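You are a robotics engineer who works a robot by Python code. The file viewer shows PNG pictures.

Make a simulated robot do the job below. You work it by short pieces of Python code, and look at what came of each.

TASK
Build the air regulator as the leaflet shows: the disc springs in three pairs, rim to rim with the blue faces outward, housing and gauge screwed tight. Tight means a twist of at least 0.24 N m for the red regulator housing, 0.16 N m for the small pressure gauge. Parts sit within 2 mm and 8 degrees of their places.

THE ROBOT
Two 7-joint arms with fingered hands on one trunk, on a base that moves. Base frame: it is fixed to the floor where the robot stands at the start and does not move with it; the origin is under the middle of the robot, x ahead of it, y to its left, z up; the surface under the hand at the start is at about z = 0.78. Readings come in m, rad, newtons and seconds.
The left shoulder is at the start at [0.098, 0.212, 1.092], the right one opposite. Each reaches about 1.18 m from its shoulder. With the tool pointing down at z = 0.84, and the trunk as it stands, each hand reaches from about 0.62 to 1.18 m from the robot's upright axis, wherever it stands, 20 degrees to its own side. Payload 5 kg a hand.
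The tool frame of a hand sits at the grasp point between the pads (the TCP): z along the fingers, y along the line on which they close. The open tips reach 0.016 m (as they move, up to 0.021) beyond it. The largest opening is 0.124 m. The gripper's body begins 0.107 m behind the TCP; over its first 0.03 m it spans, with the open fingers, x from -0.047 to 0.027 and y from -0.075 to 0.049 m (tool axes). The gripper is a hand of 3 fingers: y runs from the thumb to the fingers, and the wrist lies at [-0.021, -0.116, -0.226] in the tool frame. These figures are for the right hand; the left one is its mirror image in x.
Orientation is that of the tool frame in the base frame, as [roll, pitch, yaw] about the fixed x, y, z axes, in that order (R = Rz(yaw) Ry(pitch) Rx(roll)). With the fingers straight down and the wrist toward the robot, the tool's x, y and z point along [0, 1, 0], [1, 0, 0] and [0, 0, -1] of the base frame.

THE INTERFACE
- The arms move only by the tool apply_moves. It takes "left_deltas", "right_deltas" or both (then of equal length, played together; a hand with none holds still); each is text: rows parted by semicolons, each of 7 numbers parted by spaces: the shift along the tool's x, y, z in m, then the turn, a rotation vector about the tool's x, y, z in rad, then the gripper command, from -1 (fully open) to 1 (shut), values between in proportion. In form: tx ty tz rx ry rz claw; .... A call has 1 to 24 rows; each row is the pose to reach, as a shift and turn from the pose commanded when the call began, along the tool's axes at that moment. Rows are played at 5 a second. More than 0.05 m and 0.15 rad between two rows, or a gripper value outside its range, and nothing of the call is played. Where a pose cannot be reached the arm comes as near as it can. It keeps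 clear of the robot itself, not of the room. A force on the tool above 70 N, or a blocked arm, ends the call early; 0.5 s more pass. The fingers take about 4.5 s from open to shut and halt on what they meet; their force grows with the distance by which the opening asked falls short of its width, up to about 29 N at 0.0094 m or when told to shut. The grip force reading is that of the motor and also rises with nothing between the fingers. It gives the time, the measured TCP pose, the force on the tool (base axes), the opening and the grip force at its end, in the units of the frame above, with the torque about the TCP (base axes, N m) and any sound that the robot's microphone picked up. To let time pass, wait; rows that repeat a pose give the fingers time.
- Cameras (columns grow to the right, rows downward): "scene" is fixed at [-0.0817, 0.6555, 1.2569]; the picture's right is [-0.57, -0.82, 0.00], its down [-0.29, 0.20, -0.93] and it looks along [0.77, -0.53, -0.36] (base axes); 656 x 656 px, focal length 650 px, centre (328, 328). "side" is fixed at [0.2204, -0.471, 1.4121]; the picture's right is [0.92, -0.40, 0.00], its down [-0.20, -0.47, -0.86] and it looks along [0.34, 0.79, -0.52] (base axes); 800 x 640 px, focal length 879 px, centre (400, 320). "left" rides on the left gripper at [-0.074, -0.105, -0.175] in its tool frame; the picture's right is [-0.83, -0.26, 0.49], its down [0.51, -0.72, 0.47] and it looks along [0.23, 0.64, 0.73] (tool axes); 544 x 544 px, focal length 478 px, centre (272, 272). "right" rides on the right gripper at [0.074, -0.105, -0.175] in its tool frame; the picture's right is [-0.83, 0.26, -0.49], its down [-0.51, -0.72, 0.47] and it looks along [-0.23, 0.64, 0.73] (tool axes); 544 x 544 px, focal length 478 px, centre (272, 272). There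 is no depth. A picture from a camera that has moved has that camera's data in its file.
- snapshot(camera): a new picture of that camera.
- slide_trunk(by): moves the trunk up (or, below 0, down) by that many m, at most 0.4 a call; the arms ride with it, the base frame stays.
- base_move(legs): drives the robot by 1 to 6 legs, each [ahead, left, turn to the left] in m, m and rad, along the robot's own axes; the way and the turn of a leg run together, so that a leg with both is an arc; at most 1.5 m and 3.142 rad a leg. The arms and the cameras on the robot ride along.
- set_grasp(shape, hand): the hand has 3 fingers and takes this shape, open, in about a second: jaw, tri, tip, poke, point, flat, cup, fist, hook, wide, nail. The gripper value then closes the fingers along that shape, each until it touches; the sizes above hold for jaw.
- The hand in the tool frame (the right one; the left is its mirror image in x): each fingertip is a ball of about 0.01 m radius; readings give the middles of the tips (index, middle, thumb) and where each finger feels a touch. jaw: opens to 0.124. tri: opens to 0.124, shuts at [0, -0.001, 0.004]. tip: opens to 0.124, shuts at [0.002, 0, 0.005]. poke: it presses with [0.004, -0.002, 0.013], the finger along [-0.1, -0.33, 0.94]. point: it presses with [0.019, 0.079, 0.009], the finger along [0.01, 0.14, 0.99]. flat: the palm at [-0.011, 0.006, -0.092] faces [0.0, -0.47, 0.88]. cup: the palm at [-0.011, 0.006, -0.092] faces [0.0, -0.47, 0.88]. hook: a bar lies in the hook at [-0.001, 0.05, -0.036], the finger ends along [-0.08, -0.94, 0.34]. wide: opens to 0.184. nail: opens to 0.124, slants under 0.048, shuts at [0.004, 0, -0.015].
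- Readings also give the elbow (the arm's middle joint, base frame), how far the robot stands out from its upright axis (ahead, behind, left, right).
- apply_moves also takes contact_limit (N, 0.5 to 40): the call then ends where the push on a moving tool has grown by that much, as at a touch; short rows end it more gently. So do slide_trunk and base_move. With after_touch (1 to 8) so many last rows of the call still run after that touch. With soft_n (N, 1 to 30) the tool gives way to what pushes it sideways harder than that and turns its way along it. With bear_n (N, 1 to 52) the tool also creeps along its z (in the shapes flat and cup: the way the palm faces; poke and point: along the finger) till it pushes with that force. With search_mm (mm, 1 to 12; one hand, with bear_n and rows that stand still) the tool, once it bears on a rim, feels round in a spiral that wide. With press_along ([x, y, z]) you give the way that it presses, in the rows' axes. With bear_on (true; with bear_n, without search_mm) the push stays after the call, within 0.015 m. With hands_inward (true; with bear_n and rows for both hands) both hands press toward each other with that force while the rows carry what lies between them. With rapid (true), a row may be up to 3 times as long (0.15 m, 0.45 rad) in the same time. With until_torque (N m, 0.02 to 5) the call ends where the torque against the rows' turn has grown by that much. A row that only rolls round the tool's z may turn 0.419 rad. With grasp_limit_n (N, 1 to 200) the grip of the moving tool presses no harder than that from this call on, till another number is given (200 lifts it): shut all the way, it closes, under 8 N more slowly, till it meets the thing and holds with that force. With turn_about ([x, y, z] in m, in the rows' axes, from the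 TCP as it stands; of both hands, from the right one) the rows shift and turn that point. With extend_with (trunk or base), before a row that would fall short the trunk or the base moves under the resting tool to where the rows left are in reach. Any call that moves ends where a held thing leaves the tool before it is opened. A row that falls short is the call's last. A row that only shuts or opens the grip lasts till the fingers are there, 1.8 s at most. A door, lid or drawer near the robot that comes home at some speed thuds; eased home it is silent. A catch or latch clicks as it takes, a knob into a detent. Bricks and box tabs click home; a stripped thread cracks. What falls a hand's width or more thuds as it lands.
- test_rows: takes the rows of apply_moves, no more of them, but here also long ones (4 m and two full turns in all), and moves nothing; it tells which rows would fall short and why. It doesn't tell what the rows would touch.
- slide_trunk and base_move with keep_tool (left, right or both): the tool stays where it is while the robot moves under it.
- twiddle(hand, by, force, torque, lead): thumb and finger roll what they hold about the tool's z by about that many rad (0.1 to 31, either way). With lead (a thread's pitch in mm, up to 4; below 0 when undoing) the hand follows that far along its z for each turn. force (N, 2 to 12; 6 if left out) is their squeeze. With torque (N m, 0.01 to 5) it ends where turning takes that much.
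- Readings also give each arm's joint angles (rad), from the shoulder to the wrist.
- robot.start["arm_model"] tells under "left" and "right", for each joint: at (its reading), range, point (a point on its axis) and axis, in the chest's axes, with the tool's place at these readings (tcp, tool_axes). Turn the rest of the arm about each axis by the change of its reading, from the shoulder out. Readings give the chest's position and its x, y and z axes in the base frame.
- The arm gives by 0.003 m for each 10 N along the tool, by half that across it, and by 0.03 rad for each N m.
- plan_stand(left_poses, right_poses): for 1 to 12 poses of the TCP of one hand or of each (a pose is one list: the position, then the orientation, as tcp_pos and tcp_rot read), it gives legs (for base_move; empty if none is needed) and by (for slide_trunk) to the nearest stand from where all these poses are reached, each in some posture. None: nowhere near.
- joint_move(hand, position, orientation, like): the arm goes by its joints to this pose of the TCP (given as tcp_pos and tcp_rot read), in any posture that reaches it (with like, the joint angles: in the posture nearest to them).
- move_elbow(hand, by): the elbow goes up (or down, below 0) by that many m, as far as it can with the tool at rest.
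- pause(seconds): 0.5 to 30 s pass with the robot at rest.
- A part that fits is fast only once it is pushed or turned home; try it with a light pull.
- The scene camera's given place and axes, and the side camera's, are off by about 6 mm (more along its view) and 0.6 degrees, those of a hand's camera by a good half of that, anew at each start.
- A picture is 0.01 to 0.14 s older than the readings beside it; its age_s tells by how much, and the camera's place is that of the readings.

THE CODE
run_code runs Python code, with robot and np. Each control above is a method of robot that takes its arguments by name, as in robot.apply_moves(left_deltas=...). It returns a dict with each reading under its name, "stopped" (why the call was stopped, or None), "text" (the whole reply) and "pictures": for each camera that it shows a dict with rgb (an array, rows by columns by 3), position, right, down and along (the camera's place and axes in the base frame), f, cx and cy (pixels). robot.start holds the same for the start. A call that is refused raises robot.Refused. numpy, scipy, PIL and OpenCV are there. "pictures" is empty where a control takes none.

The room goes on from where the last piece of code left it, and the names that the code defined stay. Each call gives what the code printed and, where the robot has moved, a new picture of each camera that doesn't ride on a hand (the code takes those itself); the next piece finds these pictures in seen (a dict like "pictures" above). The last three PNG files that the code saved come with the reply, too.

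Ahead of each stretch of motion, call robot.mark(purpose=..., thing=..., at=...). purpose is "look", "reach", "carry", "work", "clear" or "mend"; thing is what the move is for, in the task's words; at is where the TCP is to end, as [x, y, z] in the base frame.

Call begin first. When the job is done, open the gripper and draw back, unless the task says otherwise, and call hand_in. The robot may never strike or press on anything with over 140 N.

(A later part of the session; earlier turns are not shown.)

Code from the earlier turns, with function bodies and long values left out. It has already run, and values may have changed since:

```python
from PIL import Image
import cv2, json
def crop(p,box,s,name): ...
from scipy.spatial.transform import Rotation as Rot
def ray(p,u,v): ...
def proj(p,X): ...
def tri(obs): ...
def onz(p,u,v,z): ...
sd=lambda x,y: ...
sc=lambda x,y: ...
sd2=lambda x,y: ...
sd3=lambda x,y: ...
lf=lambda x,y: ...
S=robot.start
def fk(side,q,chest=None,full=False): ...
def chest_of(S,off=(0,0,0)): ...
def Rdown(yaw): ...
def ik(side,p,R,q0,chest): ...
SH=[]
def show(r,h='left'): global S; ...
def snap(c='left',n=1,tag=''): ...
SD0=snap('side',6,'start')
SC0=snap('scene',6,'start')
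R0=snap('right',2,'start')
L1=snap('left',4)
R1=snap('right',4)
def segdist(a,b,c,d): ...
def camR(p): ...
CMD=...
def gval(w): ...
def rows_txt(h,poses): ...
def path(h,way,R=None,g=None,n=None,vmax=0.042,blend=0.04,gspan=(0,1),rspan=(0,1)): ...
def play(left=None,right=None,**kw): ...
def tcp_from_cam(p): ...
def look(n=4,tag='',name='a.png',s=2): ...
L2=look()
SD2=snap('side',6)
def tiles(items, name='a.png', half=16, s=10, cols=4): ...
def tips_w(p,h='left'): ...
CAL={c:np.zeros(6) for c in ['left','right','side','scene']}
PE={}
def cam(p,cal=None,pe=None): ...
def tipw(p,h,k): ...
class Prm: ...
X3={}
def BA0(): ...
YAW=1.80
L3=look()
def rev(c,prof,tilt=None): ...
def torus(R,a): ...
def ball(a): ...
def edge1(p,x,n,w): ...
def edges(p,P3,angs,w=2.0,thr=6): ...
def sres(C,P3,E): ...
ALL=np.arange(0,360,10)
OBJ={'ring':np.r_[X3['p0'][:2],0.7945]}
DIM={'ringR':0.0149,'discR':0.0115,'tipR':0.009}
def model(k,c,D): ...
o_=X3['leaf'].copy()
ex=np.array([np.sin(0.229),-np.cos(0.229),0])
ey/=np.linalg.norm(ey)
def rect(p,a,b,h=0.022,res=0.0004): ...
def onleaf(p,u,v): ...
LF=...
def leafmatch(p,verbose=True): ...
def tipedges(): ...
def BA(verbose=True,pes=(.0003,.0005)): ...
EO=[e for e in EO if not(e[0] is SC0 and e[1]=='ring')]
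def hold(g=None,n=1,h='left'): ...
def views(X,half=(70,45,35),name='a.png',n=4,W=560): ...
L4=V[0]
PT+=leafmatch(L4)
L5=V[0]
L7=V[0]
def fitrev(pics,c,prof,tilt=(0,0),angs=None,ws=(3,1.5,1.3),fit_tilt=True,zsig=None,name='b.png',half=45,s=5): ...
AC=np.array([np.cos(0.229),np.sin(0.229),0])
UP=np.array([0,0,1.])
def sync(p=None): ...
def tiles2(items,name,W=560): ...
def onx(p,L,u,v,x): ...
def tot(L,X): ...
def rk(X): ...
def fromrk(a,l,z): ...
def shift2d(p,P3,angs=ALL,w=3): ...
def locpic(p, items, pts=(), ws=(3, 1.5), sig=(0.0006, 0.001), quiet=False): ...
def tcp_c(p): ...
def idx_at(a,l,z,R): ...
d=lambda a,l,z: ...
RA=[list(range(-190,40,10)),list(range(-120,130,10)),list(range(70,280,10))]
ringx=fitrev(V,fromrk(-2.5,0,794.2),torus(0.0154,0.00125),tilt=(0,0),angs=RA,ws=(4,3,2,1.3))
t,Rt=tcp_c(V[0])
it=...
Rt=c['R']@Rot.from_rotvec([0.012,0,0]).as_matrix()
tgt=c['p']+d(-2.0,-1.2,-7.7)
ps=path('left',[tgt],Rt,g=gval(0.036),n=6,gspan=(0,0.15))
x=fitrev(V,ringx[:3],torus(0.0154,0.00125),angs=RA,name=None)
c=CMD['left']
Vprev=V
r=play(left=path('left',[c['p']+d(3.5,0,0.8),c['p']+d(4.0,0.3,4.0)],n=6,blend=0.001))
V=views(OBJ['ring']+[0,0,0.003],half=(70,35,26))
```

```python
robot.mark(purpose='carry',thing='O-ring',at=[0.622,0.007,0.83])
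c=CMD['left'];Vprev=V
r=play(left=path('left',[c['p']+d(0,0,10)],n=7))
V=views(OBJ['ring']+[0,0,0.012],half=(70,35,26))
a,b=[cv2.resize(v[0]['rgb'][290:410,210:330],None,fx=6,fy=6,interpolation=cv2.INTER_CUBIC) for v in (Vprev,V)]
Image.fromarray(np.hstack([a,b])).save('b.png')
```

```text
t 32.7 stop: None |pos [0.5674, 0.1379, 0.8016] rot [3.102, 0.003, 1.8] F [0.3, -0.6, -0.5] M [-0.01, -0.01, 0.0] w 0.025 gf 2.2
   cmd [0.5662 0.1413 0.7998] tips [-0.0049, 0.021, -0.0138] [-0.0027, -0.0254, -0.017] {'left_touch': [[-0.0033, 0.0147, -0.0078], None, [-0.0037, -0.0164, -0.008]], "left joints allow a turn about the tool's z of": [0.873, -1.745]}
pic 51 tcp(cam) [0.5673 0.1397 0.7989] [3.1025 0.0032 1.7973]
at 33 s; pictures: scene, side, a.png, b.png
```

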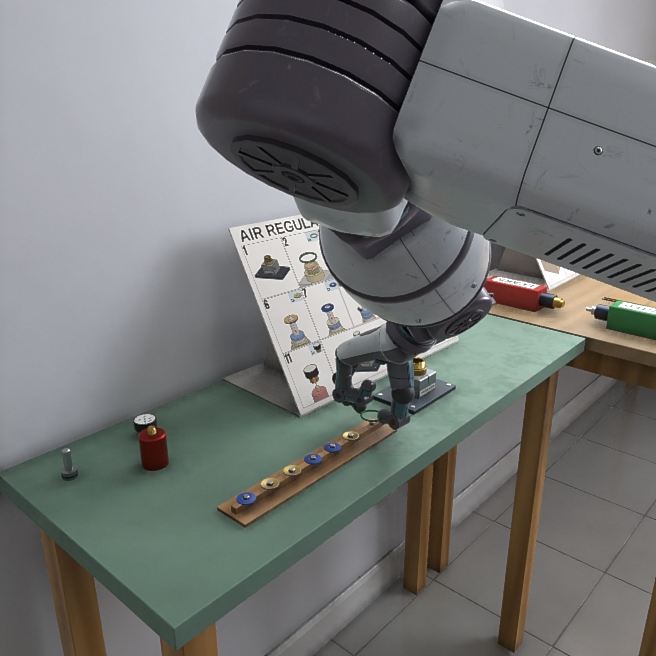

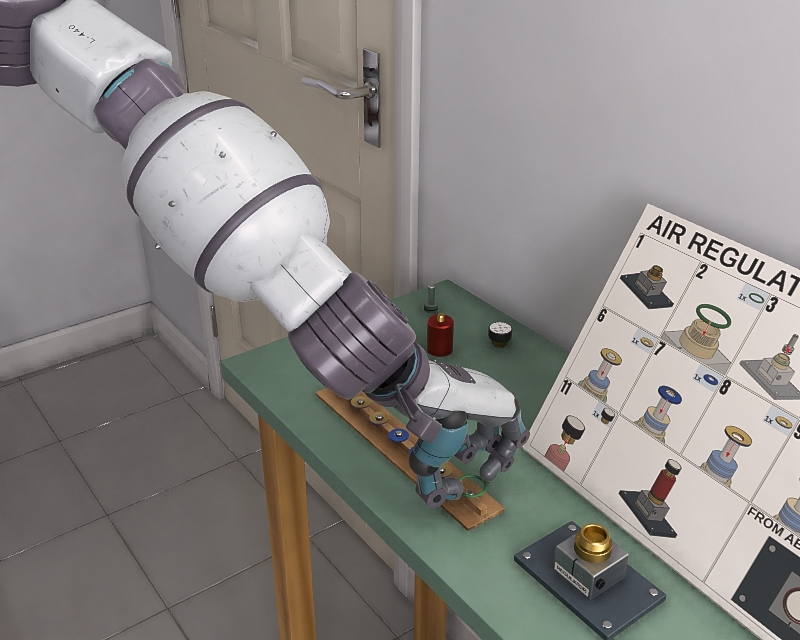

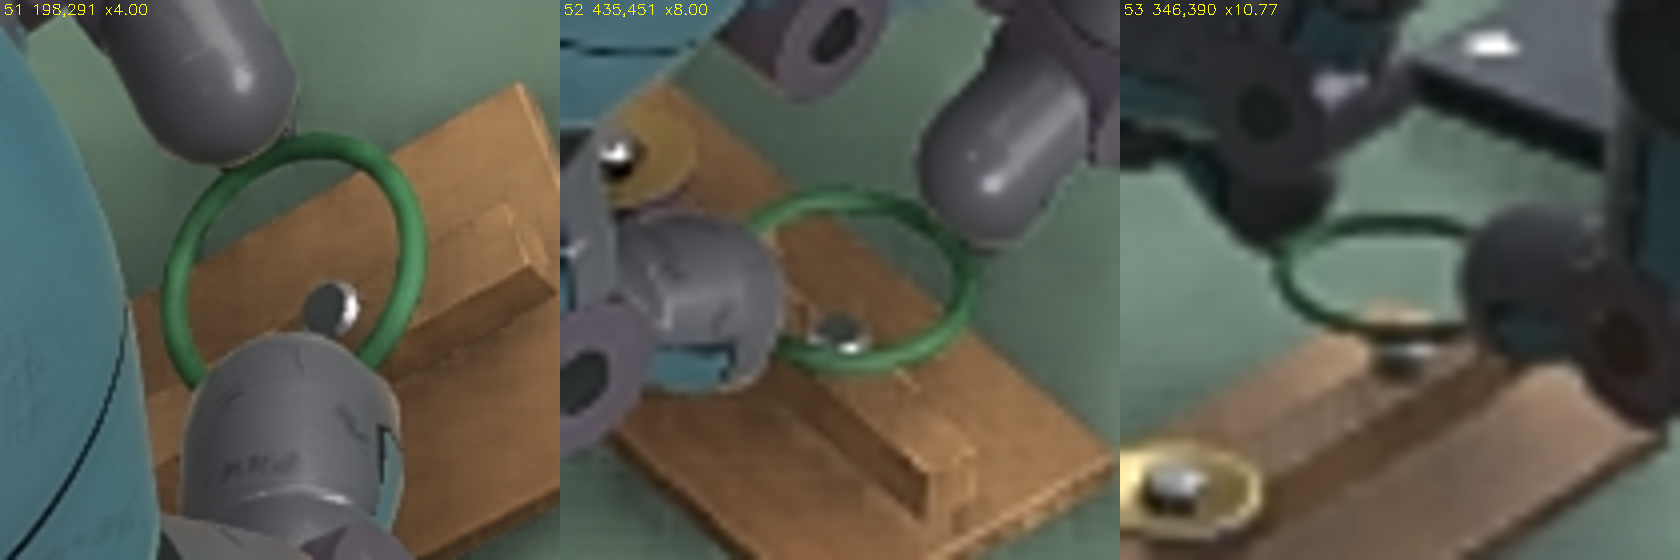

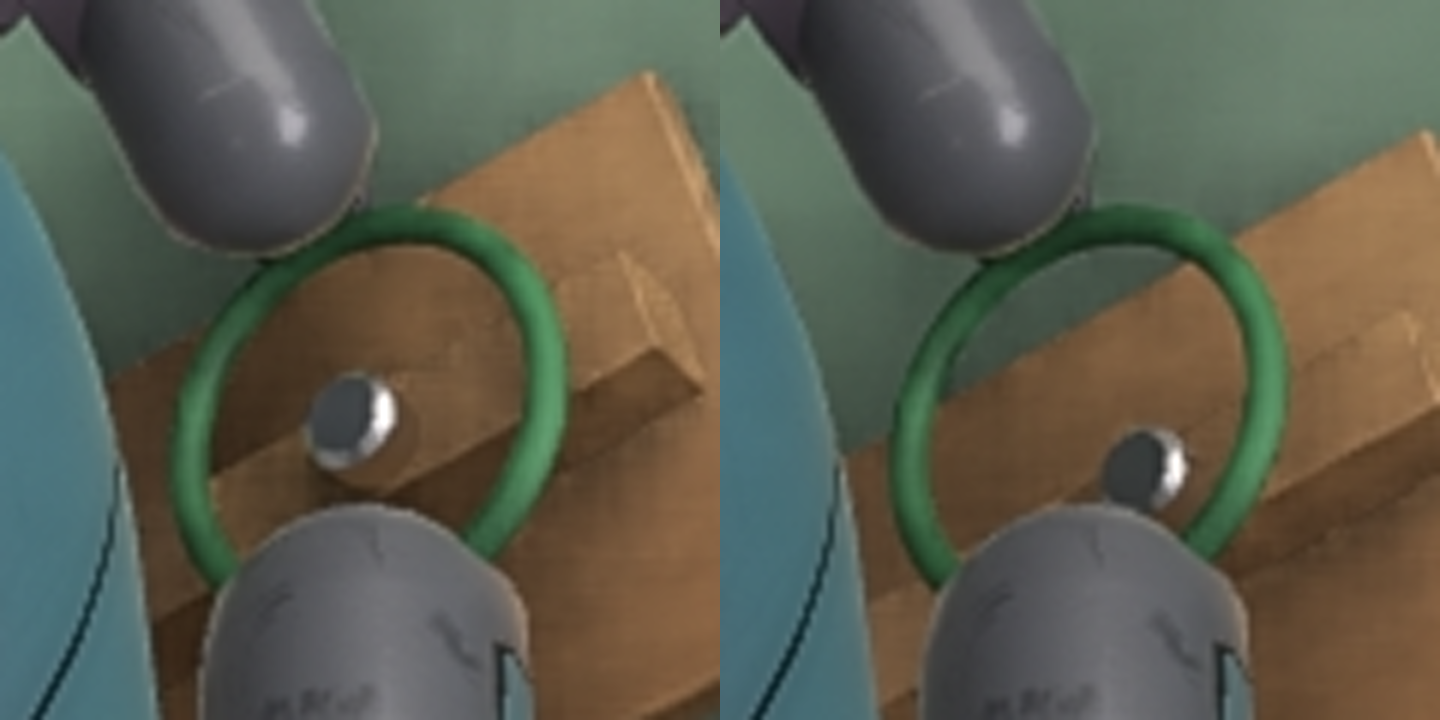

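```python
locpic(V[0],[],pts=[(X3['p0'],198+326/4,291+310/4,0.5)],sig=(.0008,.001))
x=fitrev(V,CMD['left']['p']+CMD['left']['R']@[-0.005,0,-0.007],torus(0.0154,0.00125),angs=RA,ws=(5,3,2,1.3));print(rk(x[:3]))
c=CMD['left'];HP=c['R'].T@(x[:3]-c['p']);HN=c['R'].T@Rot.from_rotvec([x[3],x[4],0]).apply(UP);print(HP,HN)
def Rz(a): return Rot.from_rotvec([0,0,a]).as_matrix()
YN=1.1
RN=Rz(YN-YAW)@c['R'];tgt=X3['neck']+[0,0,0.016]-RN@HP
r=play(left=path('left',[np.r_[c['p'][:2],tgt[2]+0.004],tgt],RN,n=16,blend=0.04,rspan=(0.1,1)))
V=views(X3['neck']+[0,0,0.005],half=(70,35,26));crop(V[0],(0,0,544,544),2,'c.png')
```

```text
pose corr 51 [-0.0914  0.462   0.168   0.1349  0.0002  0.0737] med 0.12
fit [0.5663 0.1358 0.8064] tilt deg [-2.4593 -0.4299] n [21, 20, 17] med 0.21
[  0.4292  -0.9466 806.3881]
[-0.0054 -0.0008 -0.0066] [ 0.0435  0.0424 -0.9982]
t 36.3 stop: None |pos [0.6265, 0.0054, 0.8503] rot [3.103, 0.006, 1.1] F [-0.3, -0.6, 0.4] M [-0.05, 0.01, -0.03] w 0.025 gf 1.9
   cmd [0.6252 0.0075 0.8477] tips [-0.0049, 0.021, -0.0138] [-0.0027, -0.0254, -0.017] {'left_touch': [[-0.0044, 0.0151, -0.008], None, [-0.004, -0.0169, -0.0087]], "left joints allow a turn about the tool's z of": [0.175, -1.222]}
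pic 54 tcp(cam) [0.6261 0.0066 0.8476] [3.1033 0.0053 1.1001]
at 36 s; pictures: scene, side, b.png, a.png, c.png
```

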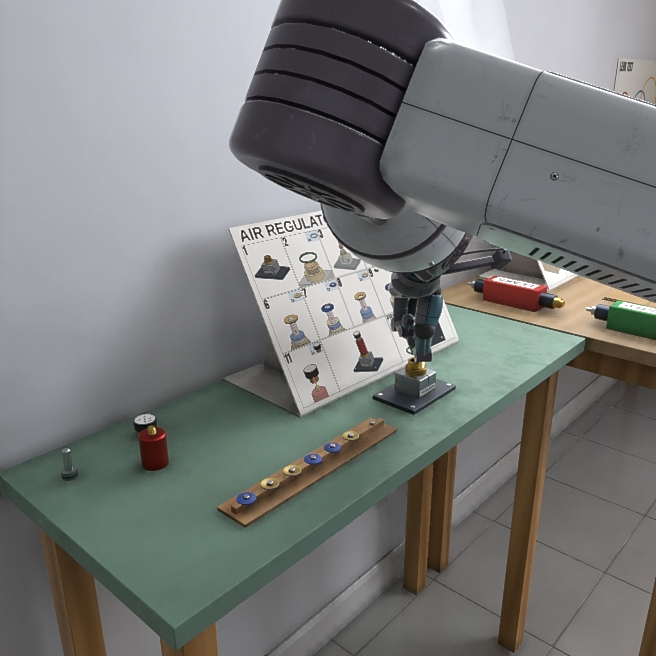

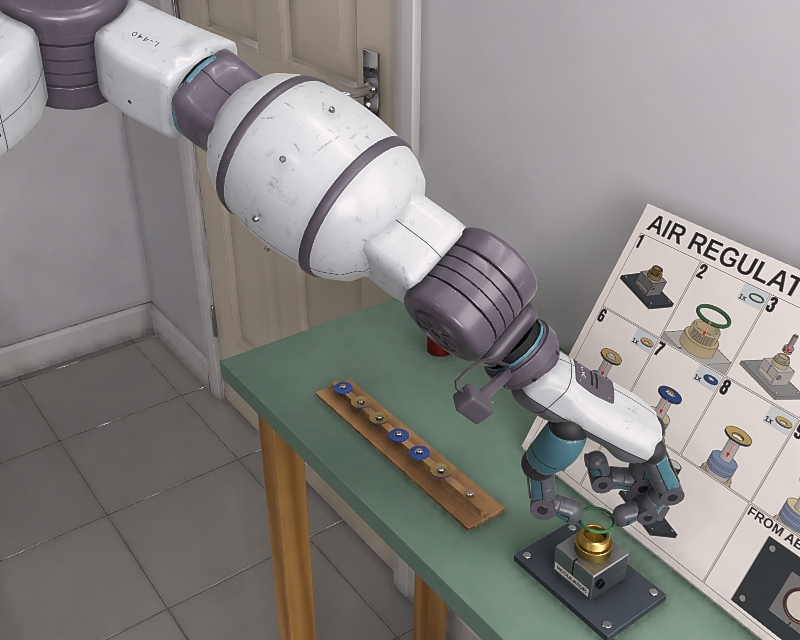

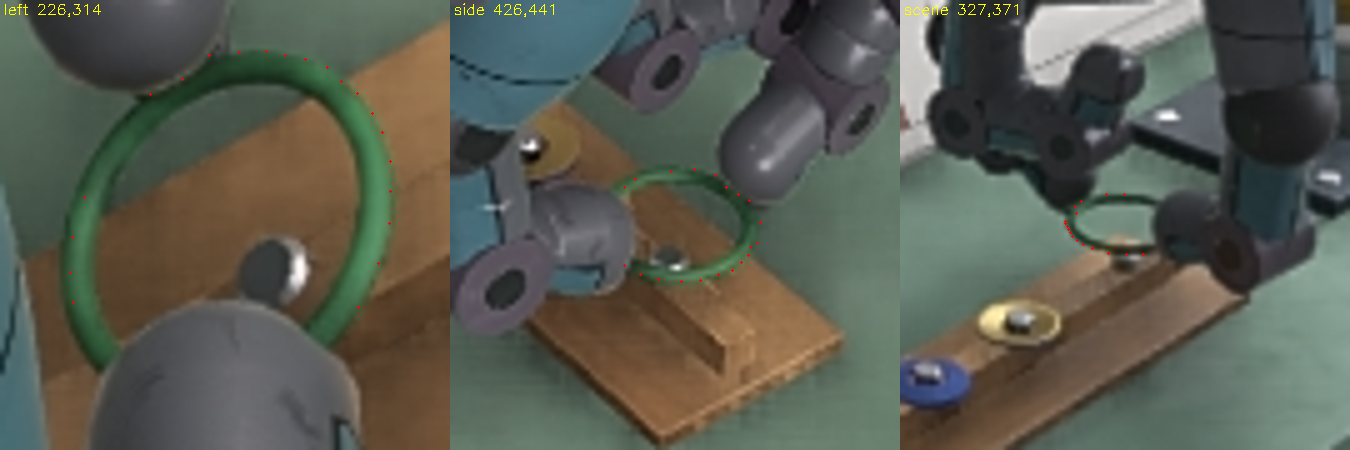

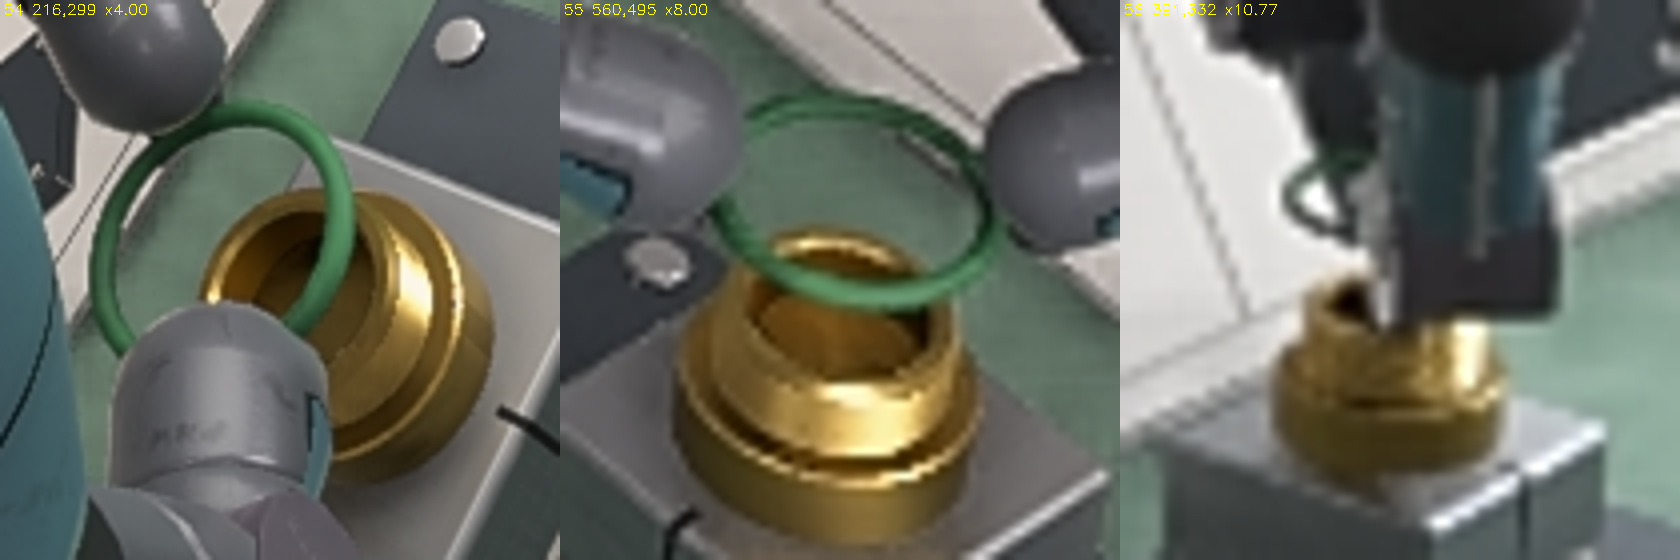

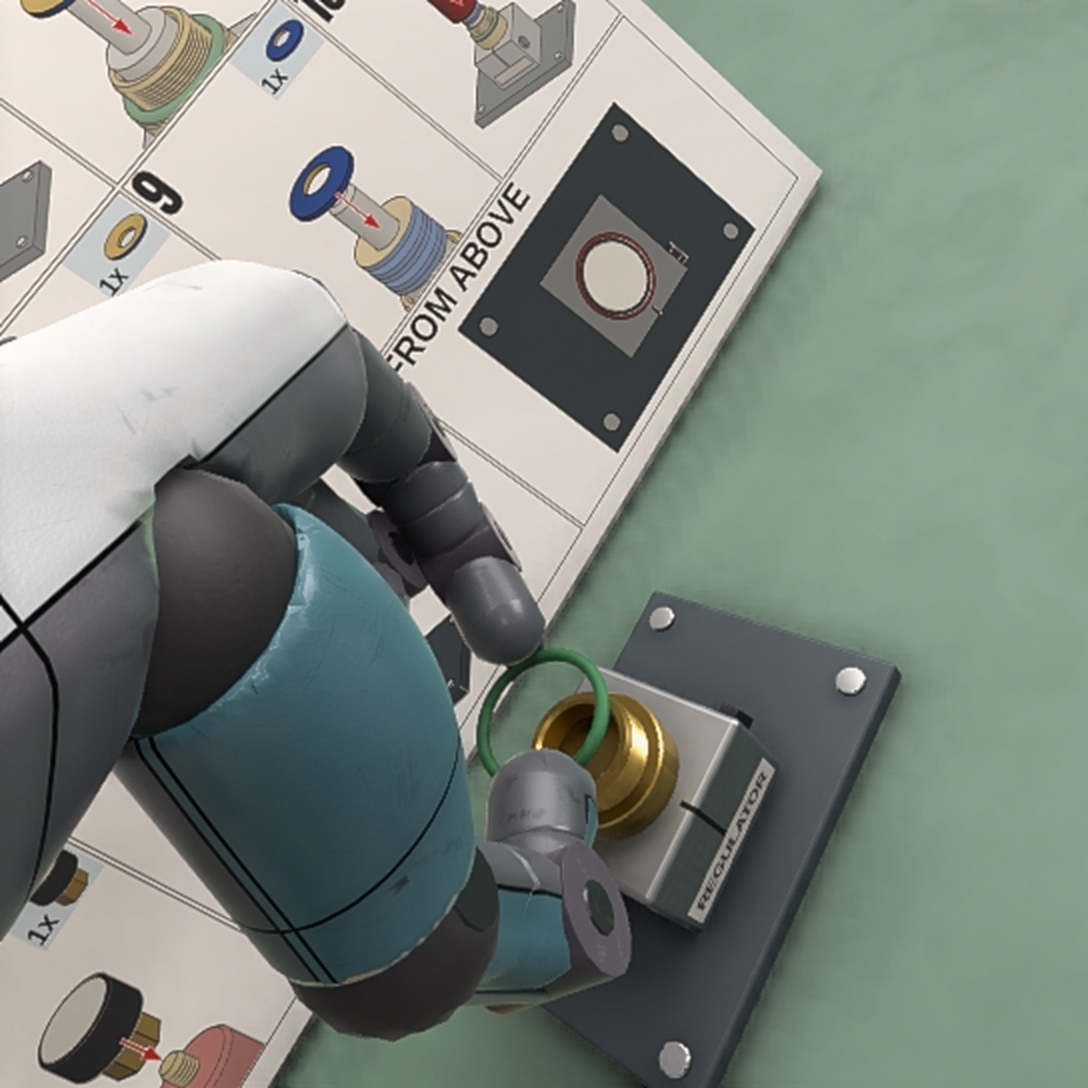

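```python
L11,A11,B11=V
PT+=[(L11,'bolt_FR',425,340,.7),(L11,'bolt_FL',336.5,528.7,.7),(L11,'bolt_BR',330.5,309,.7),(SD0,'bolt_BR',*sd2(921,609),.7),(R1,'bolt_BR',170,326,1),(L7,'bolt_BL',421,252.3,.7),(L7,'bolt_FL',481,335.5,.7),(L7,'p0',266+249/5.09,365+207/5.09,.6),(L4,'p0',209+264/4,301+267/4,.5)]
PT=[x for x in PT if x[1]!='neck']
LF+=[onleaf(L11,*uv) for uv in [(309.5,66),(365,115),(306,210.5),(244.5,163),(307,137),(161,91),(200,120),(142,22),(62,118),(78,95)]]
LREF=[SD2]*14+[L11]*10
def leafmatch(p,verbose=True,js=None):
    out=[]
    for j,(a,b) in enumerate(LF):
        if js is not None and j not in js: continue
        T,_=rect(LREF[j],a,b,0.016);I,ok=rect(p,a,b,0.022)
        if not ok: continue
        if p['cam']=='scene': T=cv2.GaussianBlur(T,(0,0),2.5)
        m=cv2.matchTemplate(I,T,cv2.TM_CCOEFF_NORMED);y,x=np.unravel_index(m.argmax(),m.shape)
        if m.max()<0.93 or min(x,y)==0 or max(x,y)==m.shape[0]-1: continue
        yy,xx=np.mgrid[-1:2,-1:2];Aq=np.c_[xx.ravel()**2,yy.ravel()**2,(xx*yy).ravel(),xx.ravel(),yy.ravel(),np.ones(9)]
        c=np.linalg.lstsq(Aq,m[y-1:y+2,x-1:x+2].ravel(),rcond=None)[0];dd=np.linalg.solve([[2*c[0],c[2]],[c[2],2*c[1]]],-c[3:5])
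        cx=(m.shape[0]-1)/2;X=o_+(a+(x+dd[0]-cx)*0.0004)*ex+(b-(y+dd[1]-cx)*0.0004)*ey
        out.append((p,f'lf{j}',*proj(cam(p),X),0.25))
    if verbose: print(p['id'],p['cam'],len(out))
    return out
PT=[x for x in PT if not x[1].startswith('lf')]
for p in [SD2,SC0,L1,L2,L3,L4,L7,L11,R0,R1]: PT+=leafmatch(p)
for k in('d2','d3'): EO.append((L7,k,edges(L7,model(k,OBJ[k],DIM),ALL,w=2.5)))
tipedges();BA(False,pes=(.0007,.001))
for k in('BL','FL','FR','BR'): print(k,X3['bolt_'+k])
NC=np.mean([X3['bolt_'+k] for k in('BL','FL','FR','BR')],0);print(NC,CAL,PE[L11['id']])
def overlay(items,name='a.png',W=560):
    ims=[]
    for p,X,hf,curves in items:
        u,v=np.round(proj(cam(p),X)).astype(int);s=W/2/hf
        im=np.array(Image.fromarray(p['rgb']).crop((u-hf,v-hf,u+hf,v+hf)).resize((W,W),Image.BICUBIC))
        for cv,col in zip(curves,[(255,0,0),(0,255,255),(255,0,255),(0,0,255),(255,255,255),(0,255,0)]*3):
            for a,b in proj(cam(p),cv[::3]): cv2.circle(im,(int((a-u+hf)*s),int((b-v+hf)*s)),1,col,-1)
        cv2.putText(im,f'{p["id"]} {u-hf},{v-hf} x{s:.2f}',(3,14),0,0.5,(255,255,0),1);ims.append(im)
    while len(ims)%3: ims.append(ims[0]*0)
    Image.fromarray(np.vstack([np.hstack(ims[i:i+3]) for i in range(0,len(ims),3)])).save(name)
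c0=np.r_[NC[:2],0.838];cv=[rev(c0,[q]) for q in[(0.0128,0),(0.0105,0),(0.0175,-0.010),(0.0175,-0.020)]]
overlay([(p,c0-[0,0,.008],hf,cv) for p,hf in[(L11,50),(SD0,25),(SC0,16),(L7,45),(L3,50),(R1,26)]])
```

```text
7 side 13
2 scene 2
4 left 3
6 left 5
9 left 3
12 left 2
21 left 6
54 left 9
3 right 6
5 right 17
BL [0.6407 0.0597 0.7892]
FL [0.5809 0.0455 0.7887]
FR [ 0.6036 -0.0536  0.7889]
BR [ 0.6643 -0.0395  0.7886]
[0.6224 0.003  0.7888] {'left': array([-0.0003,  0.0023, -0.0058,  0.0042, -0.0087, -0.0029]), 'right': array([0.0009, 0.0015, 0.001 , 0.003 , 0.0056, 0.0033]), 'side': array([-0.0013, -0.0045,  0.005 ,  0.0058,  0.0052, -0.0056]), 'scene': array([-0.0054,  0.0038,  0.011 ,  0.003 ,  0.0034,  0.0065])} [-0.0004 -0.0002  0.0001 -0.0001  0.      0.0002]
at 36 s; pictures: a.png
```

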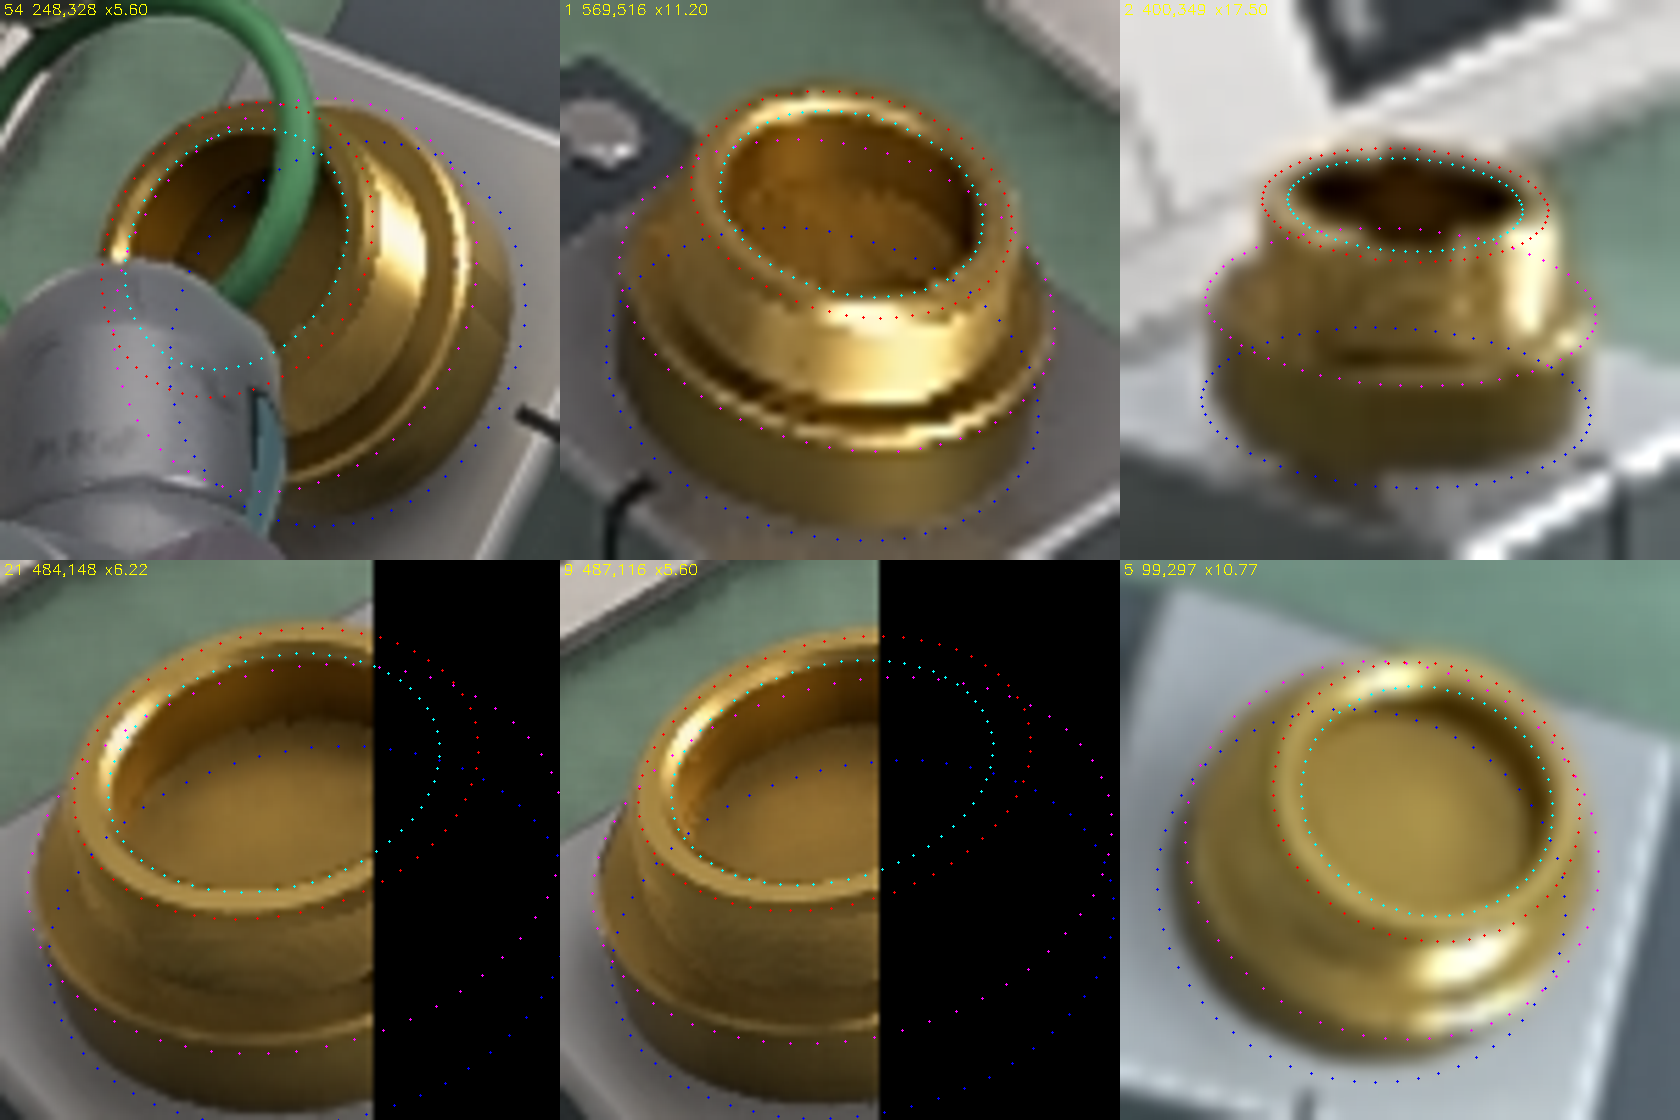

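```python
OBJ['nk']=np.array([0.6224,0.003,0.8386]);DIM.update(colR=0.017,colH=0.0198,topR=0.0126)
def model(k,c,D):
    if k=='ring': return rev(c,torus(D['ringR'],0.00125))
    if k[0]=='d': return rev(c,[(D['discR'],-0.0006),(D['discR'],0.0006)])
    if k=='nk:col': return rev(c,[(D['colR'],-D['colH']),(D['colR'],-0.0106)])
    if k=='nk:top': return rev(c,[(D['topR'],0),(0.0135,-0.0012)])
def upang(p,X):
    a=proj(cam(p),X+UP*0.01)-proj(cam(p),X);return np.degrees(np.arctan2(a[1],a[0]))
def nkobs():
    out=[]
    for p in(SD0,SC0,L7,L3,R1,L11):
        u=upang(p,OBJ['nk']);a1=u+np.arange(75,290,8);a2=u+np.arange(-60,61,10)
        if p is L11: a1=np.arange(-80,85,6);a2=np.arange(190,265,8)
        if p in () : pass
        out+=[(p,'nk:col',edges(p,model('nk:col',OBJ['nk'],DIM),a1,w=1.5)),(p,'nk:top',edges(p,model('nk:top',OBJ['nk'],DIM),a2,w=1.2))]
    return [o for o in out if not(o[1]=='nk:top' and o[0]['cam']!='left')]
for i in range(2):
    EO=[e for e in EO if not e[1].startswith('nk')]+nkobs();BA(i==1,pes=(.0007,.001))
tiles([(p,proj(cam(p),OBJ['nk']-[0,0,.008]),'',np.vstack([e[2][:,:2] for e in EO if e[0] is p and e[1].startswith('nk')])) for p in(SD0,SC0,L7,L3,R1,L11)],half=45,s=5,cols=3)
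c=CMD['left']
RB=[list(range(-190,40,10)),list(range(-100,-30,10))+list(range(20,170,10)),list(range(120,260,10))]
x=fitrev(V,c['p']+c['R']@HP,torus(0.0154,0.00125),angs=RB,ws=(4,3,2,1.3));print((x[:3]-OBJ['nk'])*1000)
```

```text
0 [-0.0001  0.0001 -0.      0.0001  0.0001  0.0001] [0.0006 0.0006 0.0007 0.0009 0.0009 0.001 ]
12 [-0.0004  0.0001 -0.0001 -0.0002 -0.0001  0.0003] [0.0003 0.0004 0.0004 0.0009 0.0009 0.0008]
21 [ 0.0008 -0.0006 -0.0001 -0.0003  0.0003 -0.0007] [0.0003 0.0003 0.0003 0.0008 0.0008 0.0007]
3 [ 0.0001 -0.0003 -0.0007 -0.0004 -0.0002  0.    ] [0.0006 0.0005 0.0005 0.0009 0.0009 0.0009]
4 [ 0.0001 -0.0003  0.0003  0.0004 -0.0004 -0.0008] [0.0005 0.0006 0.0006 0.0008 0.0008 0.0008]
5 [-0.0004  0.0002  0.0004  0.0003  0.0001 -0.0002] [0.0006 0.0005 0.0006 0.0009 0.0009 0.0009]
54 [-0.0004 -0.0003  0.0002 -0.0001  0.      0.    ] [0.0005 0.0004 0.0005 0.0009 0.001  0.0009]
6 [ 0.0001  0.0003  0.0005  0.0003 -0.0005  0.0009] [0.0004 0.0004 0.0004 0.0008 0.0009 0.0007]
9 [ 0.0001  0.     -0.0006 -0.0004 -0.0001  0.0002] [0.0003 0.0003 0.0003 0.0008 0.0008 0.0007]
DcolH [0.0198] [0.0004]
DcolR [0.0168] [0.0001]
DdiscR [0.0113] [0.]
DringR [0.0154] [0.0001]
DtipR [0.0092] [0.0002]
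DtopR [0.013] [0.0003]
Od1 [0.5544 0.1818 0.7955] [0.0004 0.0004 0.0005]
Od2 [0.5461 0.2193 0.7938] [0.0004 0.0004 0.0005]
Od3 [0.5375 0.2562 0.7939] [0.0004 0.0004 0.0005]
Od4 [0.5285 0.2929 0.7956] [0.0005 0.0004 0.0005]
Od5 [0.5198 0.3299 0.7954] [0.0005 0.0005 0.0006]
Od6 [0.5116 0.3673 0.7939] [0.0005 0.0005 0.0006]
Onk [0.6226 0.0032 0.8385] [0.0005 0.0004 0.0007]
Oring [0.5657 0.1366 0.7944] [0.0004 0.0004 0.0006]
XboardFL [0.4824 0.3846 0.7832] [0.0007 0.0007 0.0008]
XboardFR [0.5476 0.1038 0.7828] [0.0005 0.0005 0.0009]
Xbolt_BL [0.6407 0.0597 0.7892] [0.0007 0.0004 0.0009]
Xbolt_BR [ 0.6643 -0.0396  0.7889] [0.0009 0.0005 0.0012]
Xbolt_FL [0.5809 0.0455 0.7886] [0.0006 0.0004 0.0009]
Xbolt_FR [ 0.6037 -0.0537  0.789 ] [0.0007 0.0005 0.0009]
Xgauge [0.7483 0.4021 0.8042] [0.0011 0.0007 0.001 ]
Xleaf [0.6639 0.1952 0.7814] [0.0011 0.0008 0.0013]
Xnipple [0.6672 0.4194 0.834 ] [0.0009 0.0007 0.001 ]
Xp0 [0.5655 0.1365 0.7977] [0.0005 0.0005 0.0008]
Xp1 [0.5548 0.1824 0.797 ] [0.0006 0.0005 0.0008]
Xp2 [0.546  0.2193 0.7973] [0.0006 0.0006 0.0008]
Xp3 [0.5371 0.2559 0.7977] [0.0006 0.0007 0.0008]
Xp4 [0.5289 0.2929 0.7972] [0.0006 0.0007 0.0007]
Xp5 [0.5201 0.33   0.7972] [0.0008 0.0008 0.0009]
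Xp6 [0.5113 0.3673 0.7973] [0.0007 0.0007 0.0008]
Xstemtop [0.7008 0.5196 0.8186] [0.0011 0.0008 0.0012]
left [-0.0005  0.0021 -0.0058  0.0034 -0.008  -0.0032] [0.0004 0.0005 0.0006 0.0019 0.0016 0.0013]
right [0.0009 0.0019 0.0007 0.0042 0.0056 0.0032] [0.0008 0.0008 0.0009 0.0023 0.0025 0.0017]
scene [-0.0049  0.0033  0.0111  0.0023  0.0028  0.0062] [0.0019 0.0022 0.0014 0.0024 0.002  0.0023]
side [-0.0002 -0.0052  0.0052  0.005   0.0041 -0.0055] [0.0019 0.0022 0.0011 0.0022 0.002  0.0013]
[((5, 'bolt_FL'), 1.3), ((9, 'boardFR'), 1.7), ((4, 'tip', 0), 1.6), ((1, 'tip', 2), 1.5), ((8, 'tip', 2), 1.8)]
fit [0.621  0.0049 0.8557] tilt deg [6.5113 5.4709] n [17, 16, 14] med 0.19
[-1.5921  1.7454 17.2432]
at 36 s; pictures: a.png, b.png
```

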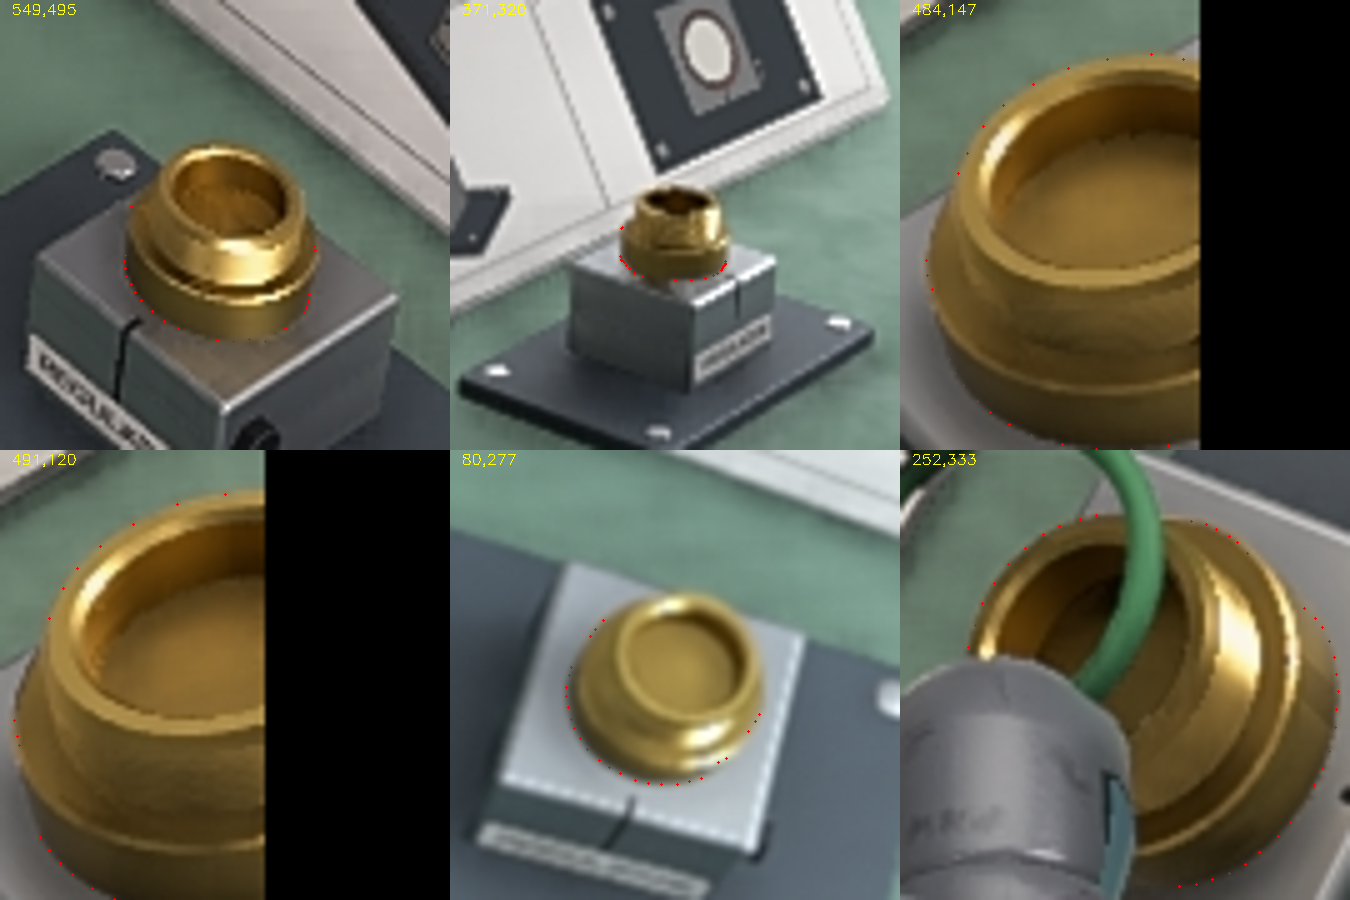

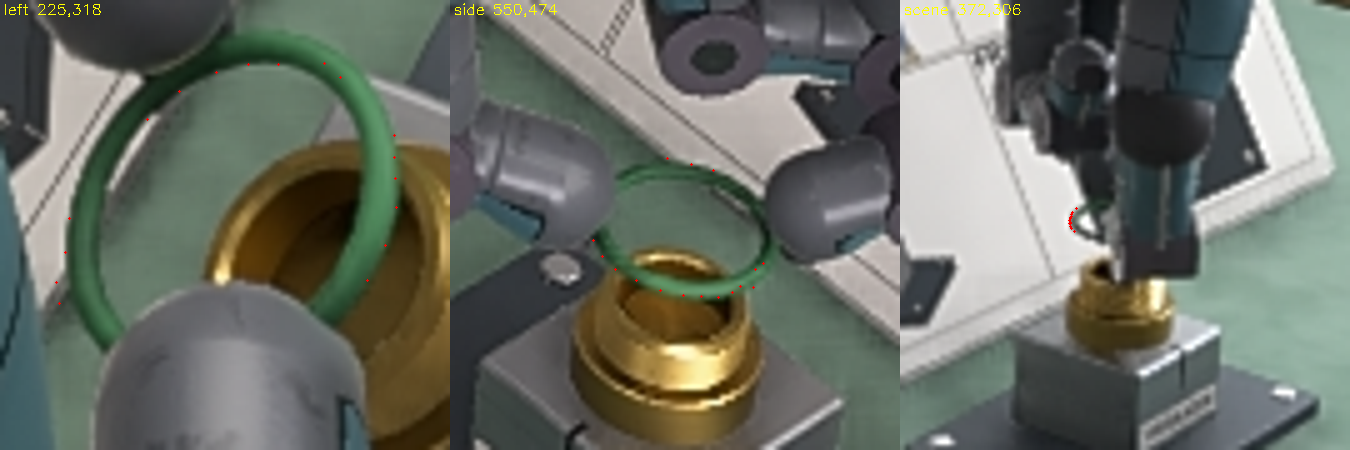

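```python
def camM(p):
    C=cam(p);return C['position'],np.array([C['right'],C['down'],C['along']]).T
def tocam(p,x):
    o,R=camM(p);return R.T@(x[:3]-o),R.T@Rot.from_rotvec([x[3],x[4],0]).apply(UP)
def fromcam(p,h):
    o,R=camM(p);n=R@h[1];return np.r_[o+R@h[0],-n[1],n[0]]
xp=fitrev([SH[51],SH[52],SH[53]],[0.5663,0.1358,0.8064],torus(0.0154,0.00125),angs=RA,ws=(1.5,1.3),name=None)
HC=tocam(SH[51],xp);x0=fromcam(L11,HC);print((x0[:3]-OBJ['nk'])*1000)
x=fitrev(V,x0[:3],torus(0.0154,0.00125),tilt=x0[3:],angs=RB,ws=(1.5,1.3));print((x[:3]-OBJ['nk'])*1000)
print((tcp_c(L11)[0]-CMD['left']['p'])*1000)
```

```text
fit [0.5665 0.1357 0.8064] tilt deg [-2.5095 -0.7432] n [22, 19, 14] med 0.23
[-0.2338  0.2526 16.6458]
fit [0.6224 0.0035 0.8553] tilt deg [-0.3731 -0.8027] n [20, 19, 14] med 0.12
[-0.1832  0.3771 16.8703]
[ 0.5993 -1.1885  0.0481]
at 36 s; pictures: b.png
```

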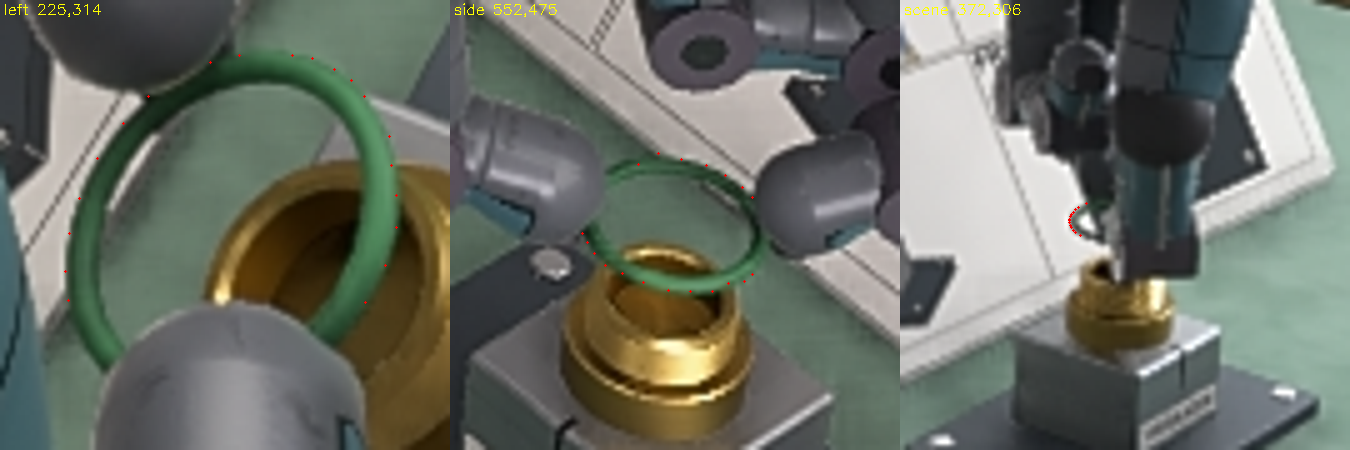

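```python
NK=OBJ['nk']
def bolt_uv(p,k):
    X=X3['bolt_'+k];u,v=proj(cam(p),X);h=16
    if not(h<u<544-h and h<v<544-h): return None
    u0,v0=int(u)-h,int(v)-h;g=cv2.resize(cv2.cvtColor(p['rgb'][v0:v0+2*h,u0:u0+2*h],cv2.COLOR_RGB2GRAY),None,fx=6,fy=6,interpolation=cv2.INTER_CUBIC).astype(float)
    fg=np.median(g[80:112,80:112]);bg=np.median(g);m=(g>(fg+bg)/2).astype(np.uint8)
    n,lab,st,ce=cv2.connectedComponentsWithStats(m);j=lab[96,96]
    if j==0 or fg-bg<30 or not(1500<st[j,4]<12000): return None
    return u0+(ce[j,0]+.5)/6,v0+(ce[j,1]+.5)/6
BREF={}
for k in('FR','BR'):
    uv=bolt_uv(L11,k);BREF[k]=onz(cam(L11),*uv,0.789);print(k,uv,BREF[k]-X3['bolt_'+k])
def locneck(p,quiet=False):
    pts=[(X3[k],u,v,0.3) for _,k,u,v,s in leafmatch(p,False,range(14,24)) if k in LX for X3[k] in [LX[k]]]
    for k in BREF:
        uv=bolt_uv(p,k)
        if uv: pts.append((BREF[k],*uv,0.15))
    locpic(p,[],pts,ws=(1,),sig=(.0008,.0012),quiet=quiet)
    return len(pts)
LX={}
for _,k,u,v,s in leafmatch(L11,False,range(14,24)):
    a,b=onleaf(L11,u,v);X=o_+a*ex+b*ey
    if k in X3: o,dd=ray(cam(L11),u,v);X=o+dd*((X3[k]-o)@dd)
    LX[k]=X
c=CMD['left'];robot.mark(purpose='carry',thing='O-ring',at=list(c['p']+NK-x[:3]+[0,0,-0.005]))
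r=play(left=path('left',[c['p']+NK-x[:3]+[0,0,0.0025]],n=4))
V=views(NK,half=(70,35,26));print(locneck(V[0]))
x0=fromcam(V[0],HC);x=fitrev(V,x0[:3],torus(0.0154,0.00125),tilt=x0[3:],angs=RB,ws=(1.5,1.3));print((x0[:3]-NK)*1000,(x[:3]-NK)*1000)
```

```text
FR (np.float64(425.36166968295464), np.float64(339.801209866613)) [-0.     -0.0002 -0.    ]
BR (np.float64(330.88482726423905), np.float64(308.7908963585434)) [-0.0004 -0.0002  0.0001]
t 37.5 stop: None |pos [0.6266, 0.0062, 0.8352] rot [3.103, 0.006, 1.102] F [-0.3, -0.5, -0.8] M [-0.01, 0.04, 0.01] w 0.025 gf 2.0
   cmd [0.6254 0.0072 0.8334] tips [-0.0049, 0.021, -0.0138] [-0.0027, -0.0254, -0.017] {'left_touch': [[-0.0043, 0.0141, -0.008], None, [-0.0038, -0.0172, -0.0077]], "left joints allow a turn about the tool's z of": [0.175, -1.222]}
pic 57 tcp(cam) [0.6267 0.0074 0.8338] [3.1031 0.0032 1.1019]
pose corr 57 [-0.3701 -0.7279 -0.0035 -1.2495  1.9039 -2.7131] med 0.86
10
fit [0.6222 0.0029 0.8414] tilt deg [-3.9965 -0.5027] n [16, 20, 13] med 0.27
[ 0.0166 -0.0426  2.4248] [-0.3993 -0.2258  2.9633]
at 37 s; pictures: scene, side, a.png, b.png
```

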